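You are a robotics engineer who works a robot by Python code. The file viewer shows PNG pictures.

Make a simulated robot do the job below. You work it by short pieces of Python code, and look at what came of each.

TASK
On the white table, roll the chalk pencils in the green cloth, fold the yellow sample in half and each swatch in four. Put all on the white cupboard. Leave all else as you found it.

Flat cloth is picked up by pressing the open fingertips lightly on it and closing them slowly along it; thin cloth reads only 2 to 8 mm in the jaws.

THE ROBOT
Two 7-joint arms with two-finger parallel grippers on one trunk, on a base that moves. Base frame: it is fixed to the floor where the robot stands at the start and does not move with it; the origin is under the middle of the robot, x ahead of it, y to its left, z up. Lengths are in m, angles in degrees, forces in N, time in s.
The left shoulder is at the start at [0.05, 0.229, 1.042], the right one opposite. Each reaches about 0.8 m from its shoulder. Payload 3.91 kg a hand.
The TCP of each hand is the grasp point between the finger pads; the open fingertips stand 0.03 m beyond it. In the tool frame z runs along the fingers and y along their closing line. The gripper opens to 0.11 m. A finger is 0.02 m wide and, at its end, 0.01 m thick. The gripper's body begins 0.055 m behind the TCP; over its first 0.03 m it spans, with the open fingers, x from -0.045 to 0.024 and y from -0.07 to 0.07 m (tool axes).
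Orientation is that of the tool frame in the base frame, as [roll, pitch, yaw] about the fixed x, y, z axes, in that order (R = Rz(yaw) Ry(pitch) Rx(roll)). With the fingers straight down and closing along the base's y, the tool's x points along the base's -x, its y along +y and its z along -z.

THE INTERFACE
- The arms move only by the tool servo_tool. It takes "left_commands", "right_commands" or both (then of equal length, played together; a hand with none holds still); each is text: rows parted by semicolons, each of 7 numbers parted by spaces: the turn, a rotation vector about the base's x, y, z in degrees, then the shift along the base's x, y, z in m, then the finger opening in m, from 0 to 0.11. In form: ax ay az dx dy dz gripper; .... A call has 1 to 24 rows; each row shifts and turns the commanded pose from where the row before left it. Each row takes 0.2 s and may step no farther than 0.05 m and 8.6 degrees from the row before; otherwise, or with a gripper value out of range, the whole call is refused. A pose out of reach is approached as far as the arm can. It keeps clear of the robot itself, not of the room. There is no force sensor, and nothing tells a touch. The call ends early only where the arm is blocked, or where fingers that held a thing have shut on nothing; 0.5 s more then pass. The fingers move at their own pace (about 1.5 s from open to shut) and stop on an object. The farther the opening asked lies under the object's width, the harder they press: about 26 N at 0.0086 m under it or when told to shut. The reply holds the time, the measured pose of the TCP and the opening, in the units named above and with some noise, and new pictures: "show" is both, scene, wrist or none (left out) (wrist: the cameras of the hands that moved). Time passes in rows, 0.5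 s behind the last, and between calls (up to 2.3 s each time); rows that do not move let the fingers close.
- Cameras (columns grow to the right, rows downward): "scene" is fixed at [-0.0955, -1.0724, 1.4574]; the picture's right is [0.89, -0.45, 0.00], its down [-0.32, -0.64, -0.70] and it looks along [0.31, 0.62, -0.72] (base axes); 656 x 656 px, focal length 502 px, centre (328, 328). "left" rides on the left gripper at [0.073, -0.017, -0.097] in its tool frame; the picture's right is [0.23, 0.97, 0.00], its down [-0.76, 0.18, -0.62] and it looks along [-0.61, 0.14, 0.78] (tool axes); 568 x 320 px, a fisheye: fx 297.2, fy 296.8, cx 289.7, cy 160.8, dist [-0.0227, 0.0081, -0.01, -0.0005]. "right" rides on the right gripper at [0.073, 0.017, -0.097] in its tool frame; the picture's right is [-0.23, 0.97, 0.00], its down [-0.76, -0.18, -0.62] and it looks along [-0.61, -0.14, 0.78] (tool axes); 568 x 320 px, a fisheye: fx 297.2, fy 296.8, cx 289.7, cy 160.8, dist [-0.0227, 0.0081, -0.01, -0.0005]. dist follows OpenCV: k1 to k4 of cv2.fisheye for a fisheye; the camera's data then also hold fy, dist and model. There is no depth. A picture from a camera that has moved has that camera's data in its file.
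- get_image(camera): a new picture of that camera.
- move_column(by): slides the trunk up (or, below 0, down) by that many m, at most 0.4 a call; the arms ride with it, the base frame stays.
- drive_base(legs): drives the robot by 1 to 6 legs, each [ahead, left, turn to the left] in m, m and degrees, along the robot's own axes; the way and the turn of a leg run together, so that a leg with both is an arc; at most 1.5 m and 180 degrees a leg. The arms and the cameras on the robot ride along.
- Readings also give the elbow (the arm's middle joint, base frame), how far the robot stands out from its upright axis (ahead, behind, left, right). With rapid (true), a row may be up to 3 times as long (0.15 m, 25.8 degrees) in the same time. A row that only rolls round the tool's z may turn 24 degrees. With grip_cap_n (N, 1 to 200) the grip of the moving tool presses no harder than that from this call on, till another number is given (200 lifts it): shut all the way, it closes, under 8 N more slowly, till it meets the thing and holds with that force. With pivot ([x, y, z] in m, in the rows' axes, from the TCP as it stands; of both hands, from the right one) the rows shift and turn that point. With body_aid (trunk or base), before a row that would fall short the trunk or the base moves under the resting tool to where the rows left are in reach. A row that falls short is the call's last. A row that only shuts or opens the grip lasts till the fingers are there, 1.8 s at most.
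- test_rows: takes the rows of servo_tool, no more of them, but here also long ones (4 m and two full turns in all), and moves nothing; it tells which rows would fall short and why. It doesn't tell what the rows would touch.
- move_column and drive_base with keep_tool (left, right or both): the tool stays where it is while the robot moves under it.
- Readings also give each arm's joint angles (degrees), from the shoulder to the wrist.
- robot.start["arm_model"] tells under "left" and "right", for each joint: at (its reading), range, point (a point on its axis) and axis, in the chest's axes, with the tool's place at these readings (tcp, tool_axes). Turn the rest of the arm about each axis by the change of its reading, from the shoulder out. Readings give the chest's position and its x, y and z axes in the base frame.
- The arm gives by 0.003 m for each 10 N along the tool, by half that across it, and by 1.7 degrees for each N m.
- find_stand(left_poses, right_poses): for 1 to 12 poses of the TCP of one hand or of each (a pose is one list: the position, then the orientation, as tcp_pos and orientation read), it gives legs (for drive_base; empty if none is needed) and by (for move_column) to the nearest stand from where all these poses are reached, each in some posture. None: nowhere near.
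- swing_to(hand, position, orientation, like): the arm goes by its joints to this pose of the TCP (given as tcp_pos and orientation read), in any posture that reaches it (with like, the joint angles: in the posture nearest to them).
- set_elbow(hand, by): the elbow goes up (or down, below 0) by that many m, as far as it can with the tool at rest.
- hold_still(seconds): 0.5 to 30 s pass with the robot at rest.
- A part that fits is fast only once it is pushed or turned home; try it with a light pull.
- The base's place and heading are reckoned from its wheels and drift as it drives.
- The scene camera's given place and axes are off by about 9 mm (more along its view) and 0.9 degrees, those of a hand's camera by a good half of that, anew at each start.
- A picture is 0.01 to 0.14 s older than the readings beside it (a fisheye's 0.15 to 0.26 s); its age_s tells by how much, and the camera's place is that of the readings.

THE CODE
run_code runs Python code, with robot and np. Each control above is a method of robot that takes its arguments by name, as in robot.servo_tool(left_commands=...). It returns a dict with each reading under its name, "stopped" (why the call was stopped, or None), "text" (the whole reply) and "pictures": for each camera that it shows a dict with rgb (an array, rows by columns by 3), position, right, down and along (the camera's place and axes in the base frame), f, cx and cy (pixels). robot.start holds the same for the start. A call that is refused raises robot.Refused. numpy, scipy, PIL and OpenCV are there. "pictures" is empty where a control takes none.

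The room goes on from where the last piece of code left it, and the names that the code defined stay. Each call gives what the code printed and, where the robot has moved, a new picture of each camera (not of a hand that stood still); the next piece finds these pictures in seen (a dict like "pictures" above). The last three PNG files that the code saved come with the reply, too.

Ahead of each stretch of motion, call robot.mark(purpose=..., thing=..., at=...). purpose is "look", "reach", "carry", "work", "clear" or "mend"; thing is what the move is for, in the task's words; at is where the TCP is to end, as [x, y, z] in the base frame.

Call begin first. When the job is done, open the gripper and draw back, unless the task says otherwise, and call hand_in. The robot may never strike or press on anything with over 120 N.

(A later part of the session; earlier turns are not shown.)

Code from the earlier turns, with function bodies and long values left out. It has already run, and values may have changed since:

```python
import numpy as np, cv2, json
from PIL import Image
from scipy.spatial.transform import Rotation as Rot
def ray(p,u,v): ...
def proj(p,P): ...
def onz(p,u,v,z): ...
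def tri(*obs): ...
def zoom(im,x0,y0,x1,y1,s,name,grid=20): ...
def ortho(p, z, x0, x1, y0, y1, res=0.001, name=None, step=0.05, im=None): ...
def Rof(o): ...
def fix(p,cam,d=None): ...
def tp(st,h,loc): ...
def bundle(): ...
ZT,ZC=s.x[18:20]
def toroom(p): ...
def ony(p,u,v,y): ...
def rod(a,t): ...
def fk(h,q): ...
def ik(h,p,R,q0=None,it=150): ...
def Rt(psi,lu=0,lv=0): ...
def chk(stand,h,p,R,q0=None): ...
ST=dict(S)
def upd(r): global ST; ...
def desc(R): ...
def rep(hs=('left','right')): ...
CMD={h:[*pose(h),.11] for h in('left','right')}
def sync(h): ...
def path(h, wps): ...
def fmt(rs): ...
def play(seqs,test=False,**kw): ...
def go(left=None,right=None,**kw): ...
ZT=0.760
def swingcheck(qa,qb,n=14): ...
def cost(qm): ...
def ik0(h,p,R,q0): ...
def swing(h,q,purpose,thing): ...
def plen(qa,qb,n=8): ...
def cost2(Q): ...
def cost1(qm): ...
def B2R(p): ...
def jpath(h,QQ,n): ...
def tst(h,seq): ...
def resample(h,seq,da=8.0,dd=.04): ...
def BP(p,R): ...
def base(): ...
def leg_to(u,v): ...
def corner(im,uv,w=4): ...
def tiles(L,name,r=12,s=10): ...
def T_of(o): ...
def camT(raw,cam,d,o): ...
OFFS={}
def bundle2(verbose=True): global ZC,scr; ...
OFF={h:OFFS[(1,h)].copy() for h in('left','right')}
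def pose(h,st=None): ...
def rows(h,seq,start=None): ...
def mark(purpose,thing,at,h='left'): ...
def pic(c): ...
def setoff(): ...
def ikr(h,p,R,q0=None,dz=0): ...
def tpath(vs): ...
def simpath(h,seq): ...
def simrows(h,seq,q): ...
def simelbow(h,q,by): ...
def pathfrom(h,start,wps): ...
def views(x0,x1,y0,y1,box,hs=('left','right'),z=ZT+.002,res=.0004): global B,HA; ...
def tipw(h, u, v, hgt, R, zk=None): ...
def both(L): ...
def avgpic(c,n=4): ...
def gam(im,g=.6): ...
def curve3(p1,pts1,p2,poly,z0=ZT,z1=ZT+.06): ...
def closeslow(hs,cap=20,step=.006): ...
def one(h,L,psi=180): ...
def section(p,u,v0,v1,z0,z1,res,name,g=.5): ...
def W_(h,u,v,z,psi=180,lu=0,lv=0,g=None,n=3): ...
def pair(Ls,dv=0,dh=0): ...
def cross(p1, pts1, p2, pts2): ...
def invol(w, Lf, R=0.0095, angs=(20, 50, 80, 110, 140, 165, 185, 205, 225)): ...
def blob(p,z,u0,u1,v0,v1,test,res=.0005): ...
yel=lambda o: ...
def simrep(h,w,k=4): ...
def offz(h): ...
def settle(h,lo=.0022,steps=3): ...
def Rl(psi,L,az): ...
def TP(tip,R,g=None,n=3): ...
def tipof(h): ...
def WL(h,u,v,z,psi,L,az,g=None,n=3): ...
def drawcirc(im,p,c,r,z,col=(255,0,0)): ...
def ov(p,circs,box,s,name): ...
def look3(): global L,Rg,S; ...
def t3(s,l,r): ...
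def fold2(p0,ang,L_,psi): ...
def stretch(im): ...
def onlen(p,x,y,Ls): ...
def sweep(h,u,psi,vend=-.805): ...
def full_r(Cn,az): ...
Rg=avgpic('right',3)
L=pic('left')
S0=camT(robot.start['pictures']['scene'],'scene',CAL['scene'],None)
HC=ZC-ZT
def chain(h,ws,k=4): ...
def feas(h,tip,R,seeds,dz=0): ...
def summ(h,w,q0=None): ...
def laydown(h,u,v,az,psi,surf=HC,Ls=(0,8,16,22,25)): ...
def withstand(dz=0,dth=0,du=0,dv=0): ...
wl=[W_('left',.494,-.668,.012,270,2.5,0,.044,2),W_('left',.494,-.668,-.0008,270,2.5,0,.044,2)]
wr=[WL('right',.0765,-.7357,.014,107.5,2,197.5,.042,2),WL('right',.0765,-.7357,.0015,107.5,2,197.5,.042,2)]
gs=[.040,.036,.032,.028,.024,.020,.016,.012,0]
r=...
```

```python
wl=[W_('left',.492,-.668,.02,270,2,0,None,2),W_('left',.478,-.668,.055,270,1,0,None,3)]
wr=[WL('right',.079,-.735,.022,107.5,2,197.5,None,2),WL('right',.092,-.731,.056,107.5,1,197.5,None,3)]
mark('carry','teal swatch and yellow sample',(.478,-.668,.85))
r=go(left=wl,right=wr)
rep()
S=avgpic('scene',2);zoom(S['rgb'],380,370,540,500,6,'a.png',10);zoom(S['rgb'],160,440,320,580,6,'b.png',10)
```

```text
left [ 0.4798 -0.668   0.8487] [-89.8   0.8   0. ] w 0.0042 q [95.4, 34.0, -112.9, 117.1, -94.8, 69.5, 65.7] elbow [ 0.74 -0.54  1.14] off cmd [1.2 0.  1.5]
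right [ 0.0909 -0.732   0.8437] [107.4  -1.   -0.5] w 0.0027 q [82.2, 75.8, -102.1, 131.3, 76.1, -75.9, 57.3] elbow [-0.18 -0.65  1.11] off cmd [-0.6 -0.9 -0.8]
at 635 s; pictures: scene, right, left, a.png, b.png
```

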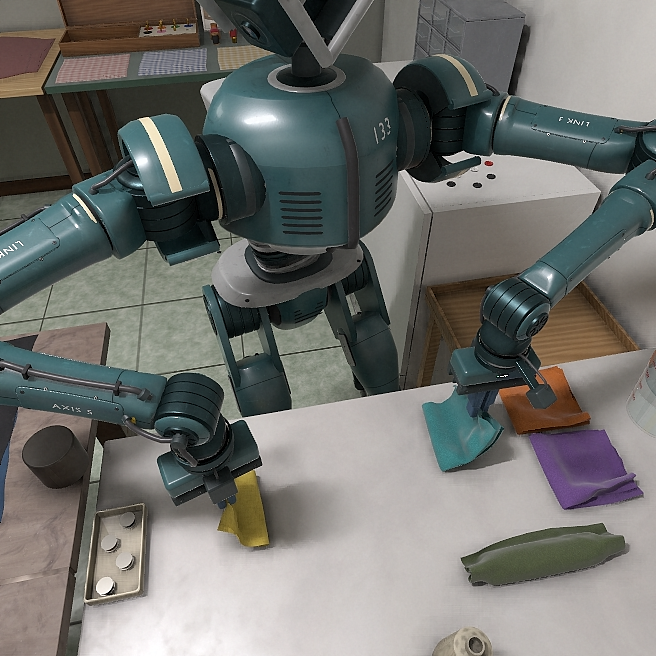

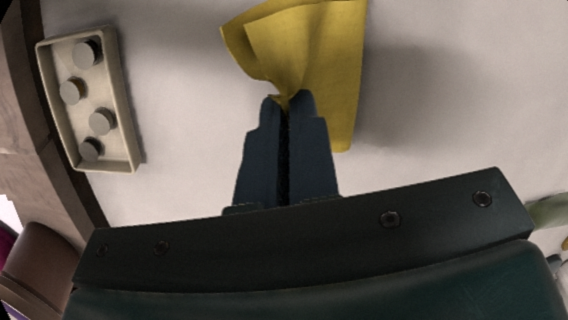

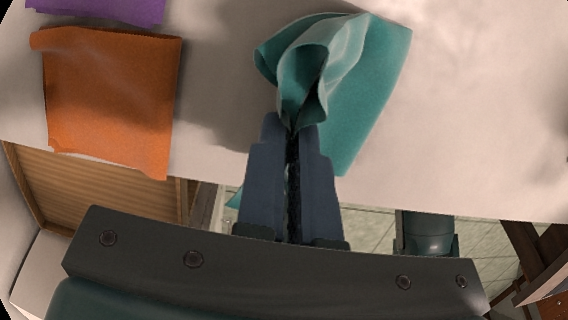

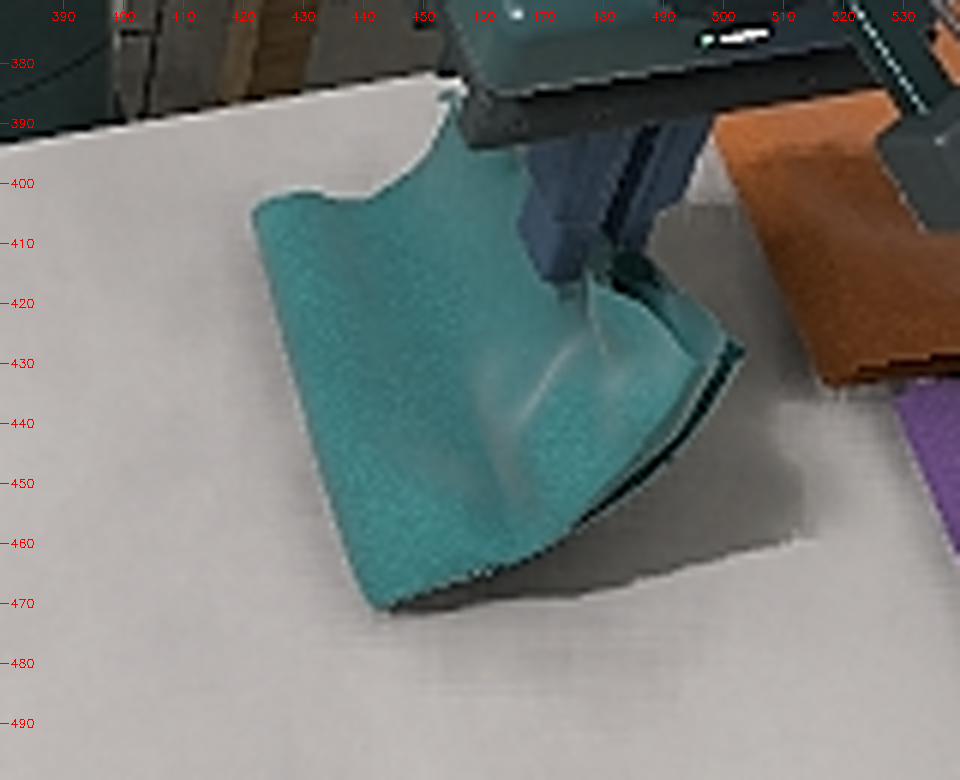

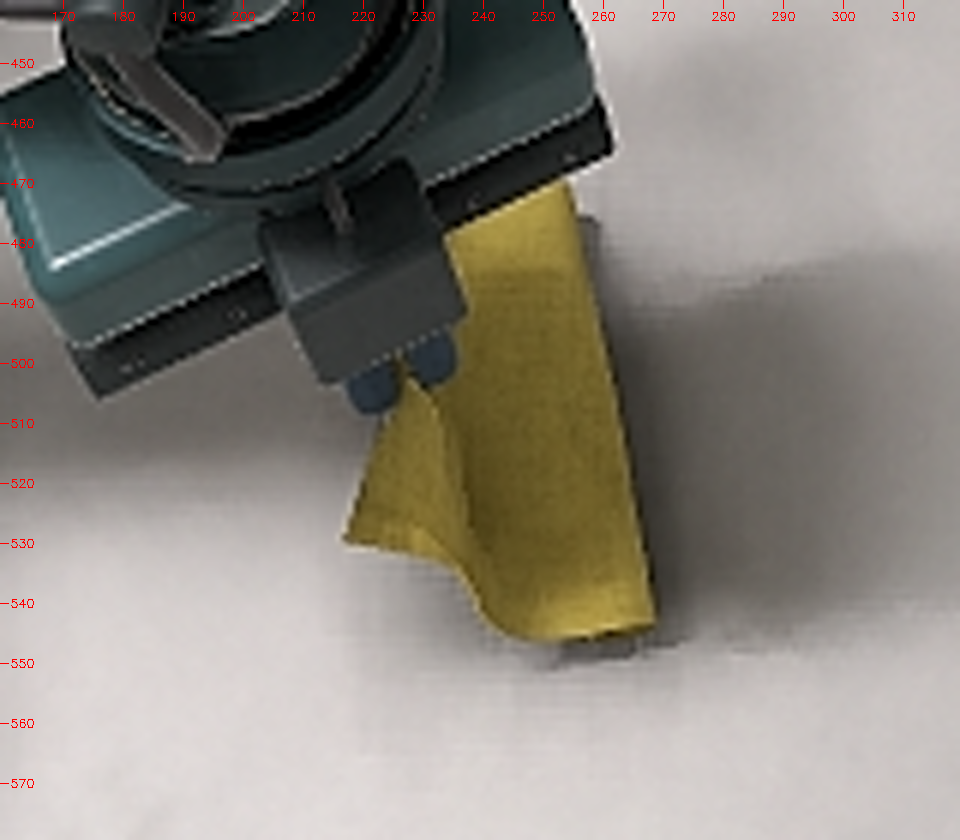

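```python
wl=[W_('left',.468,-.668,.11,273,0,0,None,3),W_('left',.50,-.672,.215,284,0,0,None,5)]
wr=[WL('right',.108,-.733,.11,107.5,0,197.5,None,3),WL('right',.16,-.765,.205,107.5,0,197.5,None,5)]
summ('left',wl);summ('right',wr)
r=go(left=wl,right=wr,test=True)
if 'every row' in r['text']:
    r=go(left=wl,right=wr)
    rep()
    S=avgpic('scene',2);zoom(S['rgb'],420,300,600,470,6,'a.png',10);zoom(S['rgb'],200,400,380,580,6,'b.png',10)
print(base(),ST['stands out'])
```

```text
err 0.0 margins [ 58.  56.  35.  25.  70.  30. 100.] elbow zmin 1.15 last [ 112.   39. -101.  117.  -73.   85.   72.] [ 0.74 -0.5   1.22]
  err 0.0 margins [ 71.  71.  46.  10.  65.  20. 109.] elbow zmin 1.11 last [ 99.  61. -89. 124.  99. -95.  63.] [-0.13 -0.7   1.15]
every row is in reach
left [ 0.5022 -0.672   1.0096] [-75.9   0.1  -0.2] w 0.0042 q [112.4, 39.7, -100.9, 116.7, -72.9, 85.7, 71.4] elbow [ 0.76 -0.5   1.22] off cmd [ 2.2 -0.   2.4]
right [ 0.1601 -0.7667  0.9929] [107.3   0.1  -0.2] w 0.0027 q [100.3, 60.5, -89.9, 123.3, 99.3, -94.8, 63.4] elbow [-0.12 -0.71  1.15] off cmd [ 0.1 -1.7 -0.6]
(np.float64(0.2822011386478946), np.float64(-0.35475579959435716), np.float64(-72.36221390095801)) [0.48, 0.3, 0.47, 0.55]
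at 637 s; pictures: scene, right, left, a.png, b.png
```

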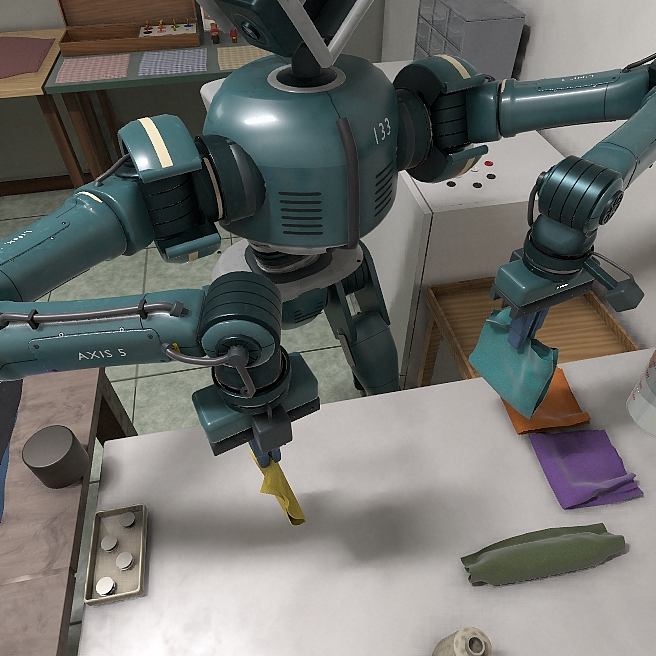

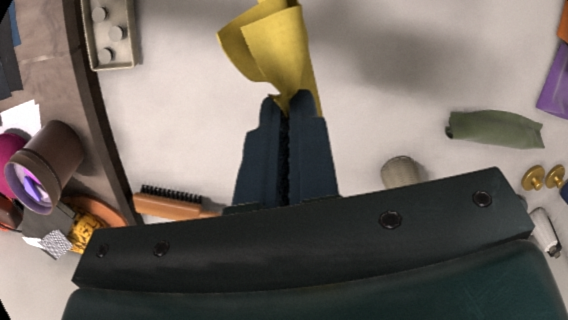

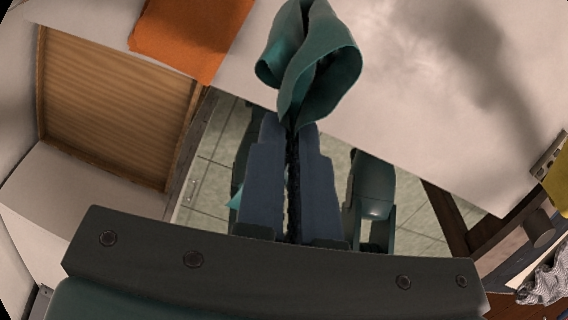

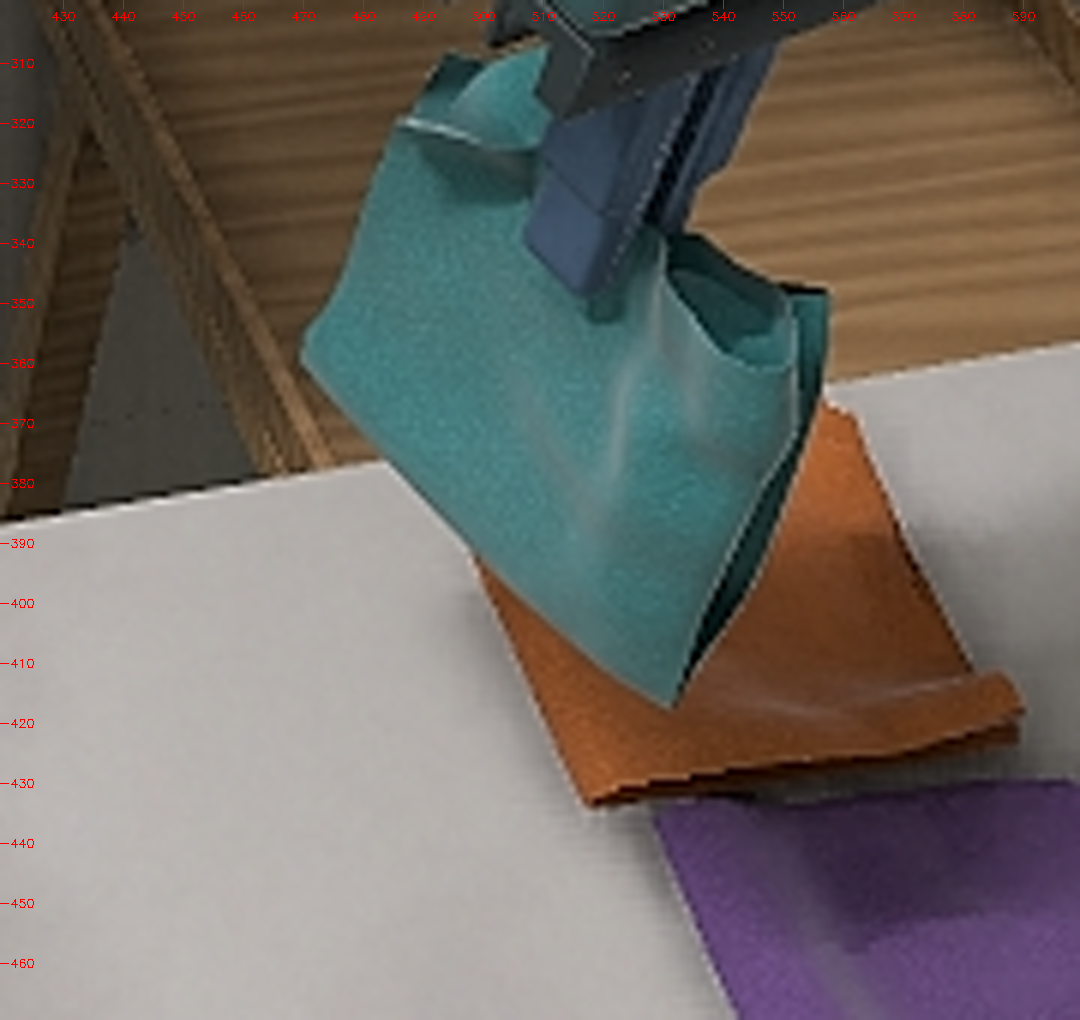

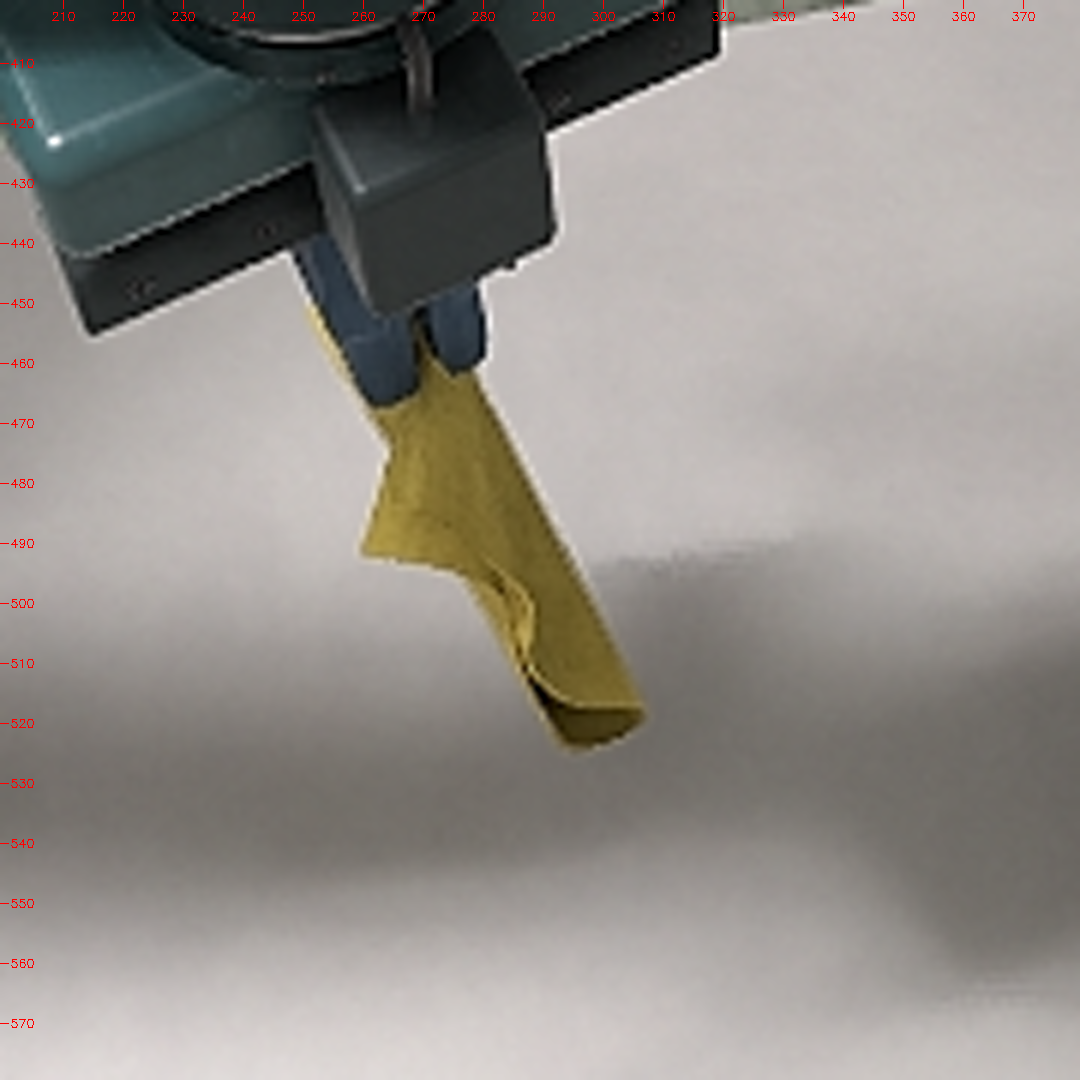

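```python
print(OFF,OFFS)
def basetrue():
    R,t=T_of(OFF['left']);u,v,h=base();p=R@np.array([u,v,0])+t
    return p[0],p[1],h+np.degrees(np.arctan2(R[1,0],R[0,0]))
def legs_for(pts,start=None):
    u,v,h=start or basetrue();out=[]
    for U,V,H in pts:
        th=np.radians(H-h);c,s=np.cos(np.radians(h)),np.sin(np.radians(h));d=np.array([(U-u)*c+(V-v)*s,-(U-u)*s+(V-v)*c])
        M=np.eye(2) if abs(th)<1e-6 else np.array([[np.sin(th),-(1-np.cos(th))],[1-np.cos(th),np.sin(th)]])/th
        a=np.linalg.solve(M,d);out.append([float(a[0]),float(a[1]),float(H-h)]);u,v,h=U,V,H
    return out
print(basetrue());b0=basetrue()
legs=legs_for([(.15,.04,b0[2]),(.15,.18,0),(.25,.28,0)]);print(legs)
```

```text
{'left': array([-0.0118,  0.011 ,  0.0011, -0.0013]), 'right': array([-0.0083,  0.0125,  0.0018, -0.0013])} {(0, 'left'): array([-0.0004, -0.0004, -0.0011,  0.    ]), (0, 'right'): array([0.0013, 0.0005, 0.0015, 0.    ]), (1, 'left'): array([-0.0118,  0.011 ,  0.0011, -0.0013]), (1, 'right'): array([-0.0083,  0.0125,  0.0018, -0.0013])}
(np.float64(0.2708690002740608), np.float64(-0.34370281306981376), np.float64(-72.4390496746756))
[[-0.40228954495242286, 0.0005347961405060692, 0.0], [-0.08850099466871715, 0.12083485462338299, 72.4390496746756], [0.1, 0.10000000000000003, 0.0]]
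at 637 s; pictures: none, as the robot has not moved
```

```python
def drive(legs):
    rel={h:(pose(h),[x if np.isscalar(x) else x.copy() for x in CMD[h]]) for h in('left','right')}
    r=upd(robot.drive_base(legs=legs))
    for h in rel:
        (p0,R0),(cp,cR,g)=rel[h];p1,R1=pose(h);dR=R1@R0.T
        yaw=np.arctan2(dR[1,0],dR[0,0]);Z=Rot.from_euler('z',yaw).as_matrix()
        CMD[h][0]=p1+Z@(cp-p0);CMD[h][1]=Z@cR
    print(r['stopped'],basetrue(),ST['stands out']);return r
mark('carry','teal swatch and yellow sample',(.63,.42,1.01))
r=drive(legs);print(r['text'][:600])
rep()
look3()
Image.fromarray(np.vstack([cv2.resize(p['rgb'],None,fx=2,fy=2,interpolation=cv2.INTER_CUBIC) for p in(L,Rg)])).save('c.png')
```

```text
stopped in leg 3: the robot was blocked; the commanded pose is now the measured one (np.float64(0.1946132566229867), np.float64(0.2361384424132897), np.float64(-0.23904967467561844)) [0.48, 0.3, 0.47, 0.55]
clock: 648.4
left_tcp_pos: [0.6596, 0.1757, 1.0071]
left_orientation: [-179.7, 0.2, -18.9]
left_gripper_width: 0.0042
left_joint angles: [112.4, 39.3, -101.1, 116.7, -73.0, 85.8, 72.0]
left_elbow: [0.645, 0.4738, 1.215]
right_tcp_pos: [0.5501, -0.1657, 0.9907]
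right_orientation: [-179.9, -0.2, 163.9]
right_gripper_width: 0.0027
right_joint angles: [100.3, 60.5, -90.0, 123.4, 99.3, -94.8, 63.5]
right_elbow: [0.3339, -0.3719, 1.1529]
trunk travel left (down, up): [-0.343, 0.16]
robot x, y, heading: [0.2585, 0.1609, -15.9]
stands out: [0.48, 0.3, 0.47, 0.55]
chest position: [0.2587, 0.1575, 1.122
left [0.5768 0.3587 1.0082] [-3.2  0.2 -0.3] w 0.0042 q [112.4, 39.3, -101.1, 116.7, -73.0, 85.8, 72.0] elbow [0.49 0.63 1.22] off cmd [0.7 2.1 2.4]
right [0.5671 0.0018 0.9925] [179.6   0.2   0.1] w 0.0027 q [100.3, 60.5, -90.0, 123.4, 99.3, -94.8, 63.5] elbow [ 0.42 -0.27  1.15] off cmd [ 1.7 -0.4 -0.6]
at 649 s; pictures: scene, right, left, c.png
```

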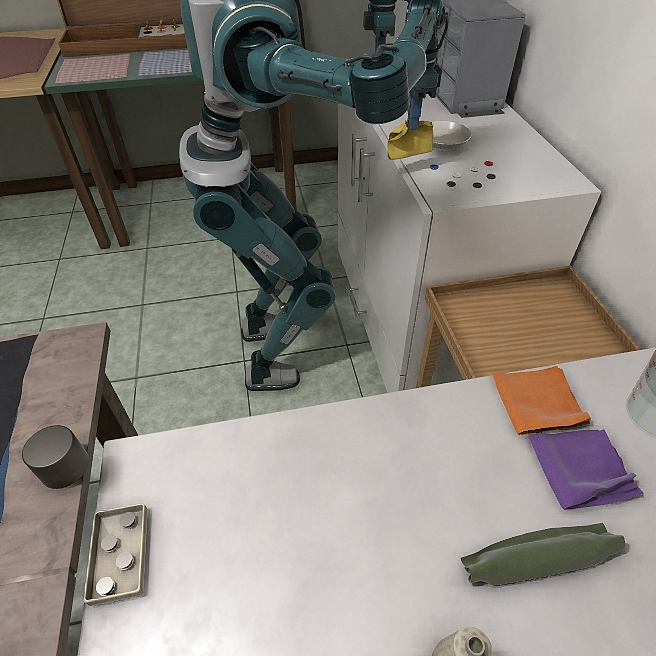

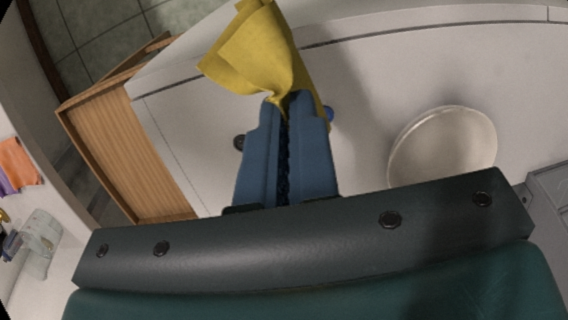

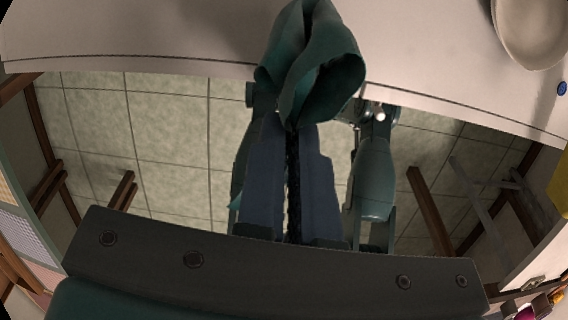

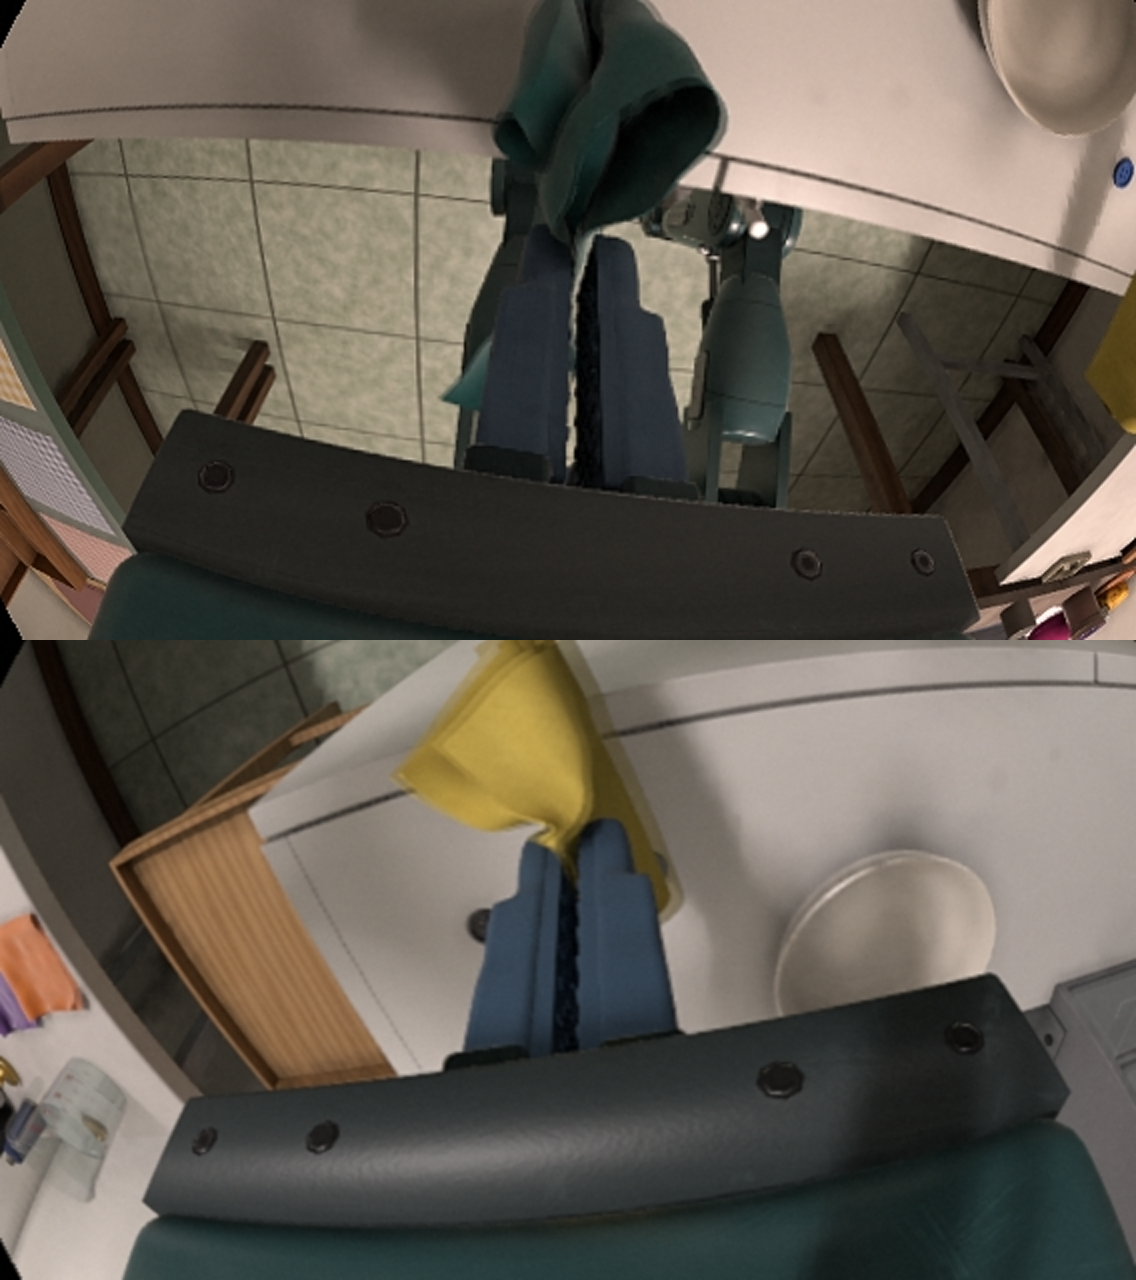

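```python
print(r['text'][600:])
S=avgpic('scene',4)
zoom(S['rgb'],220,90,480,400,4,'a.png',20)
zoom(S0['rgb'],220,90,480,400,4,'b.png',20)
def onv(p,x,y,v):
    d=onz(p,x,y,0)-p['position'];return p['position']+d*(v-p['position'][1])/d[1]
print('knee front',onv(S,334,294,.09),onv(S,334,294,.05),'foot',onz(S,299,381,.01),onz(S,246,381,.01),onz(S,241,334,.01))
for nm,(x,y) in dict(h1=(352,136),h1b=(352,186),h2=(361,151),h2b=(358,201),h3=(350,289),h3b=(357,314)).items():
    d=onz(S,x,y,0)-S['position'];print(nm,S['position']+d*(.525-S['position'][0])/d[0])
```

```text
7]
chest axes: [[0.9617, -0.2741, -0.0004], [0.2741, 0.9617, -0.0004], [0.0005, 0.0003, 1.0]]
stopped in leg 3: the robot was blocked; the commanded pose is now the measured one
knee front [0.4092 0.09   0.3932] [0.4013 0.05   0.4306] foot [0.2725 0.0654 0.01  ] [0.0822 0.1039 0.01  ] [0.0809 0.3436 0.01  ]
h1 [0.525  0.3811 0.7634]
h1b [0.525  0.3646 0.6022]
h2 [0.525  0.2648 0.7728]
h2b [0.525  0.2789 0.599 ]
h3 [0.525  0.3547 0.1599]
h3b [0.525  0.2329 0.1414]
at 651 s; pictures: a.png, b.png
```

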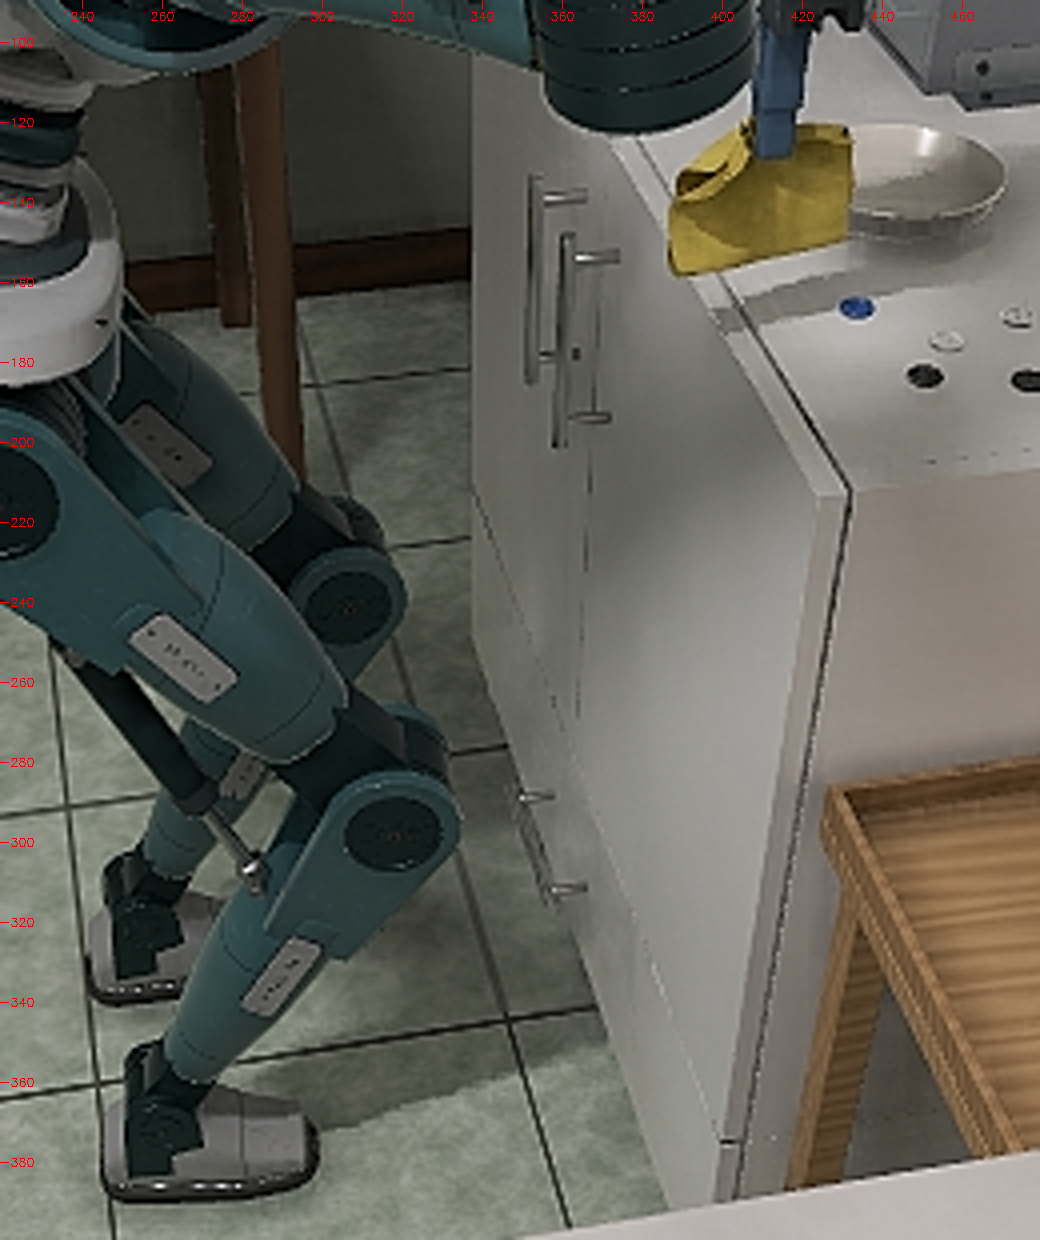

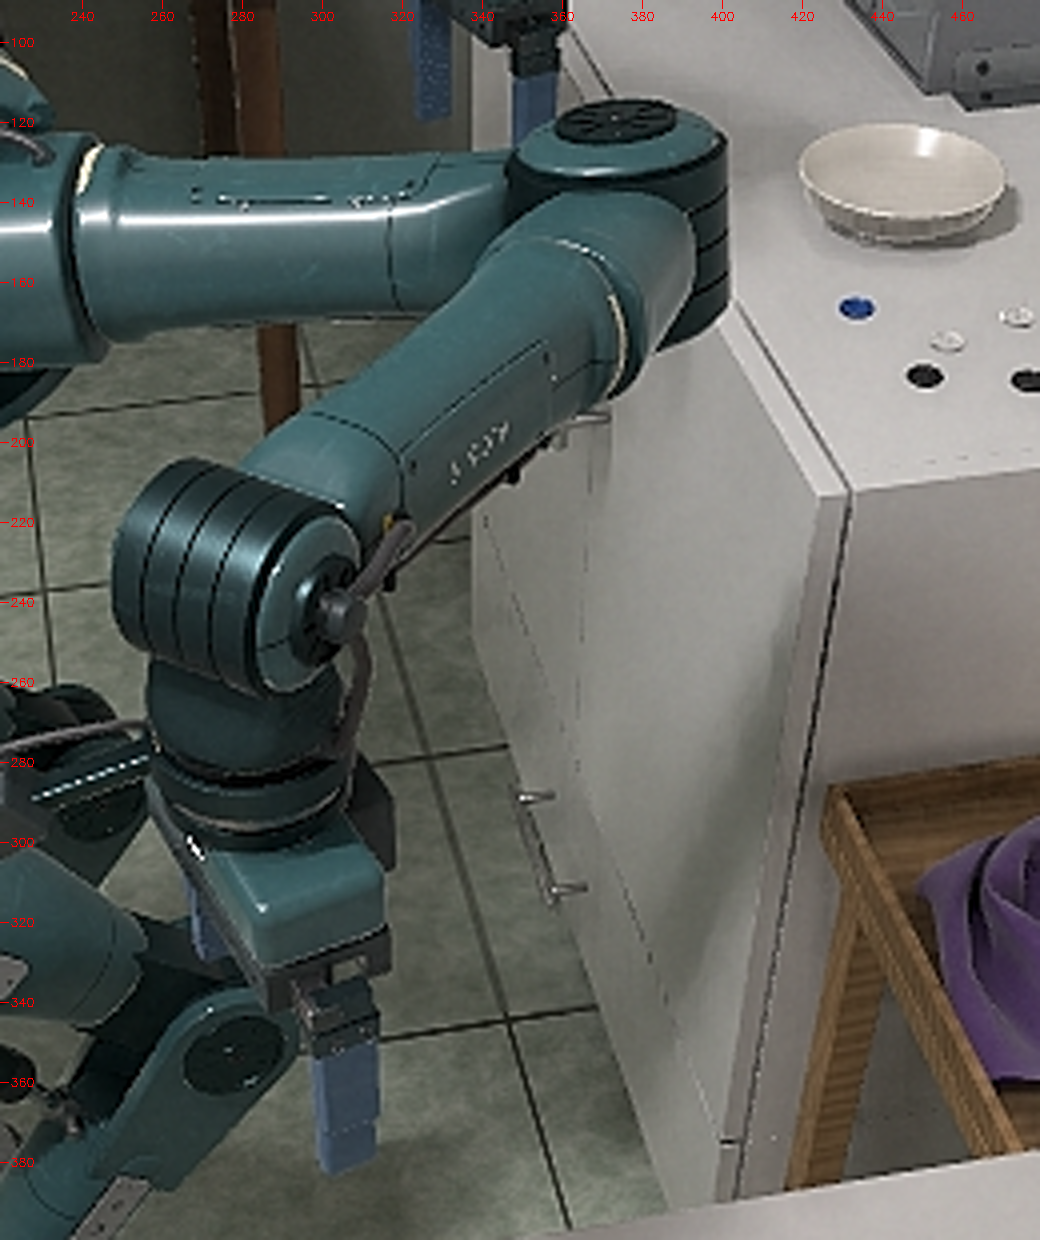

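```python
look3()
ortho(Rg,ZC,.50,1.0,-.25,.45,.0008,'a.png',.05,im=gam(Rg['rgb'],.8))
ortho(L,ZC,.50,.85,-.05,.80,.0008,'b.png',.05,im=gam(L['rgb'],.8))
zoom(S['rgb'],380,80,520,200,8,'c.png',10)
for h in('left','right'):
    p,R=pose(h);print(h,proj(S,np.array([p+R@np.array([x,y,.0327]) for x in(-.01,.01) for y in(-.0115,.0115)])))
```

```text
left [[369.6513  61.3797]
 [371.2601  64.4257]
 [376.8169  60.9655]
 [378.506   64.003 ]]
right [[414.8429 127.6018]
 [411.8304 123.1907]
 [406.2786 128.4003]
 [403.3771 123.9691]]
at 651 s; pictures: a.png, b.png, c.png
```

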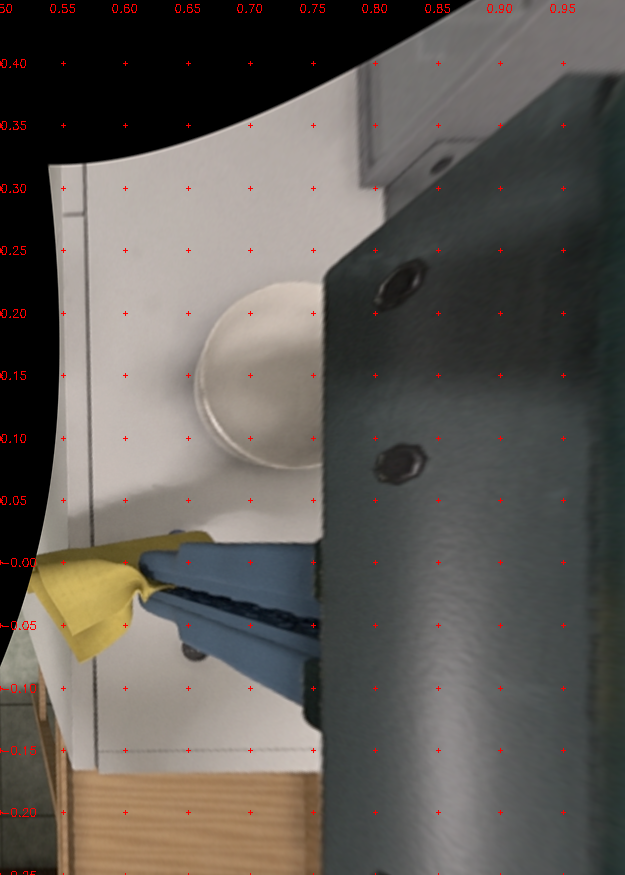

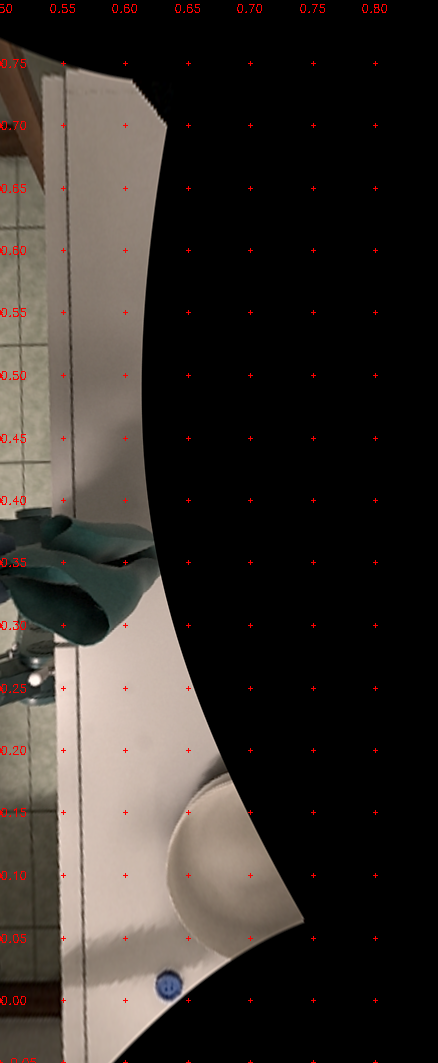

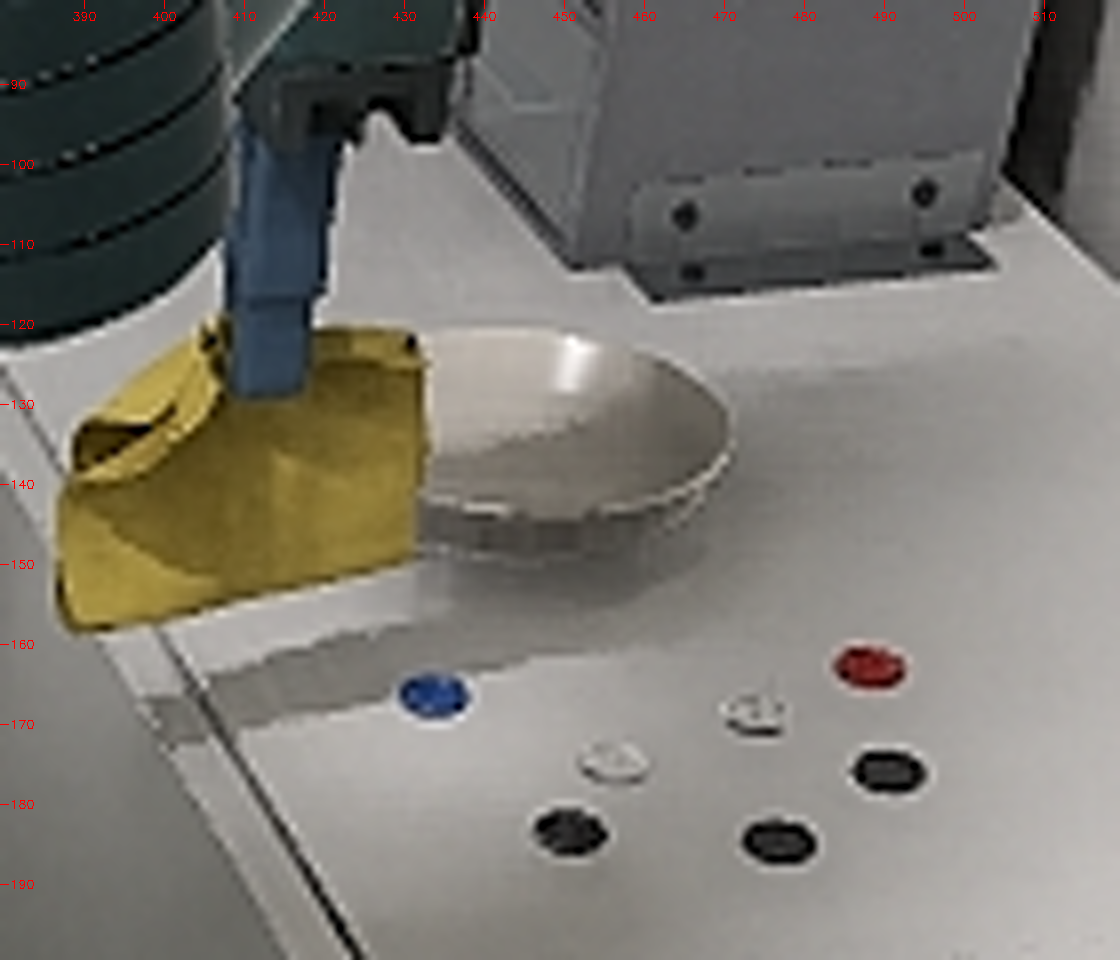

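```python
def lay(h,u,v,az,psi,Ln,extra=(0,0),prof=None):
    c,s=np.cos(np.radians(az)),np.sin(np.radians(az));k=Ln/.088
    prof=prof or [(.052,.112,14,5),(.040,.080,19,3),(.019,.050,23,3),(.005,.024,25,2),(0,.011,25,2)]
    return [W_(h,u-d*k*c,v-d*k*s,HC+(z if z<.03 else z*k+.003),psi,l*c+extra[0],l*s+extra[1],None,n) for d,z,l,n in prof]
wl=lay('left',.648,.503,90,361,.088,(-3,0))
wr=[W_('right',.70,.08,.218,140,-6,0,None,6),W_('right',.84,.148,.20,100,-16,0,None,6)]+lay('right',.845,.155,180,91,.074,prof=[(.040,.105,22,3),(.034,.080,24,2),(.018,.050,26,3),(.005,.024,27,2),(0,.011,27,2)])
simrep('left',wl,3);simrep('right',wr,3)
r=go(left=wl,test=True);r=go(right=wr,test=True)
```

```text
left [ 111.   42. -101.  117.  -74.   84.   70.] 0.0 [0.47 0.66 1.21]
left [ 108.   55. -101.  108.  -74.   80.   52.] 0.0 [0.43 0.7  1.18]
left [ 103.   61. -101.  107.  -73.   74.   45.] 0.0 [0.41 0.72 1.16]
left [  99.   65. -102.  105.  -72.   69.   37.] 0.0 [0.39 0.73 1.14]
left [  93.   68. -103.  102.  -70.   64.   29.] 0.0 [0.38 0.74 1.13]
left [  92.   68. -104.  101.  -70.   63.   27.] 0.0 [0.38 0.74 1.12]
right [101.  60. -90. 123.  99. -94.  70.] 0.0 [ 0.42 -0.25  1.16]
right [101.  46. -91. 108.  96. -92.  88.] 0.0 [ 0.47 -0.21  1.17]
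right [100.  33. -92.  90.  92. -89. 103.] 0.0 [ 0.51 -0.15  1.17]
right [ 98.  20. -93.  70.  88. -84. 117.] 0.0 [ 0.54 -0.09  1.17]
right [ 96.  11. -94.  54.  84. -78. 127.] 0.0 [ 0.55 -0.04  1.15]
right [ 93.  10. -96.  53.  79. -71. 134.] 0.0 [ 0.56 -0.03  1.14]
right [ 91.  14. -98.  62.  75. -67. 141.] 0.0 [ 0.55 -0.05  1.13]
right [  89.   16. -100.   69.   70.  -64.  148.] 0.0 [ 0.55 -0.06  1.12]
right [  88.   17. -101.   69.   69.  -63.  149.] 0.0 [ 0.55 -0.07  1.11]
every row is in reach
every row is in reach
at 651 s; pictures: scene
```

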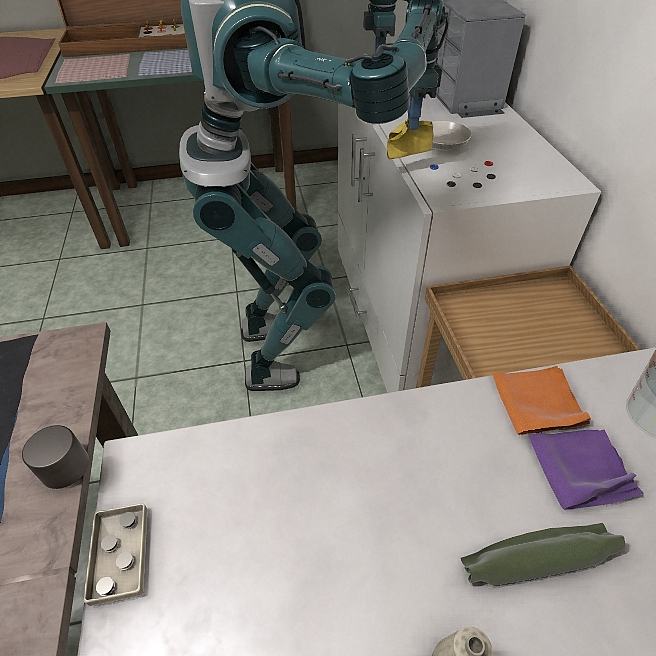

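```python
wl2=[x[:3]+(n,) for x,n in zip(wl[:4],(12,5,4,3))]
wr2=wr[:-1]
mark('carry','teal swatch and yellow sample',(.648,.51,.90))
r=go(left=wl2,right=wr2)
rep()
look3()
Image.fromarray(np.vstack([cv2.resize(gam(p['rgb'],.8),None,fx=2,fy=2,interpolation=cv2.INTER_CUBIC) for p in(L,Rg)])).save('c.png')
zoom(S['rgb'],340,40,560,200,5,'b.png',10)
```

```text
left [0.6476 0.5126 0.9044] [ 1.  -3.  24.6] w 0.0042 q [91.7, 67.9, -101.4, 101.7, -70.9, 65.1, 29.0] elbow [0.39 0.73 1.13] off cmd [1.1 1.9 3.9]
right [0.8383 0.154  0.8959] [ 90.8 -27.   -0.2] w 0.0027 q [88.7, 16.1, -100.3, 67.6, 69.9, -63.8, 147.6] elbow [ 0.56 -0.08  1.12] off cmd [ 2.7 -1.  -0.4]
at 657 s; pictures: scene, right, left, c.png, b.png
```

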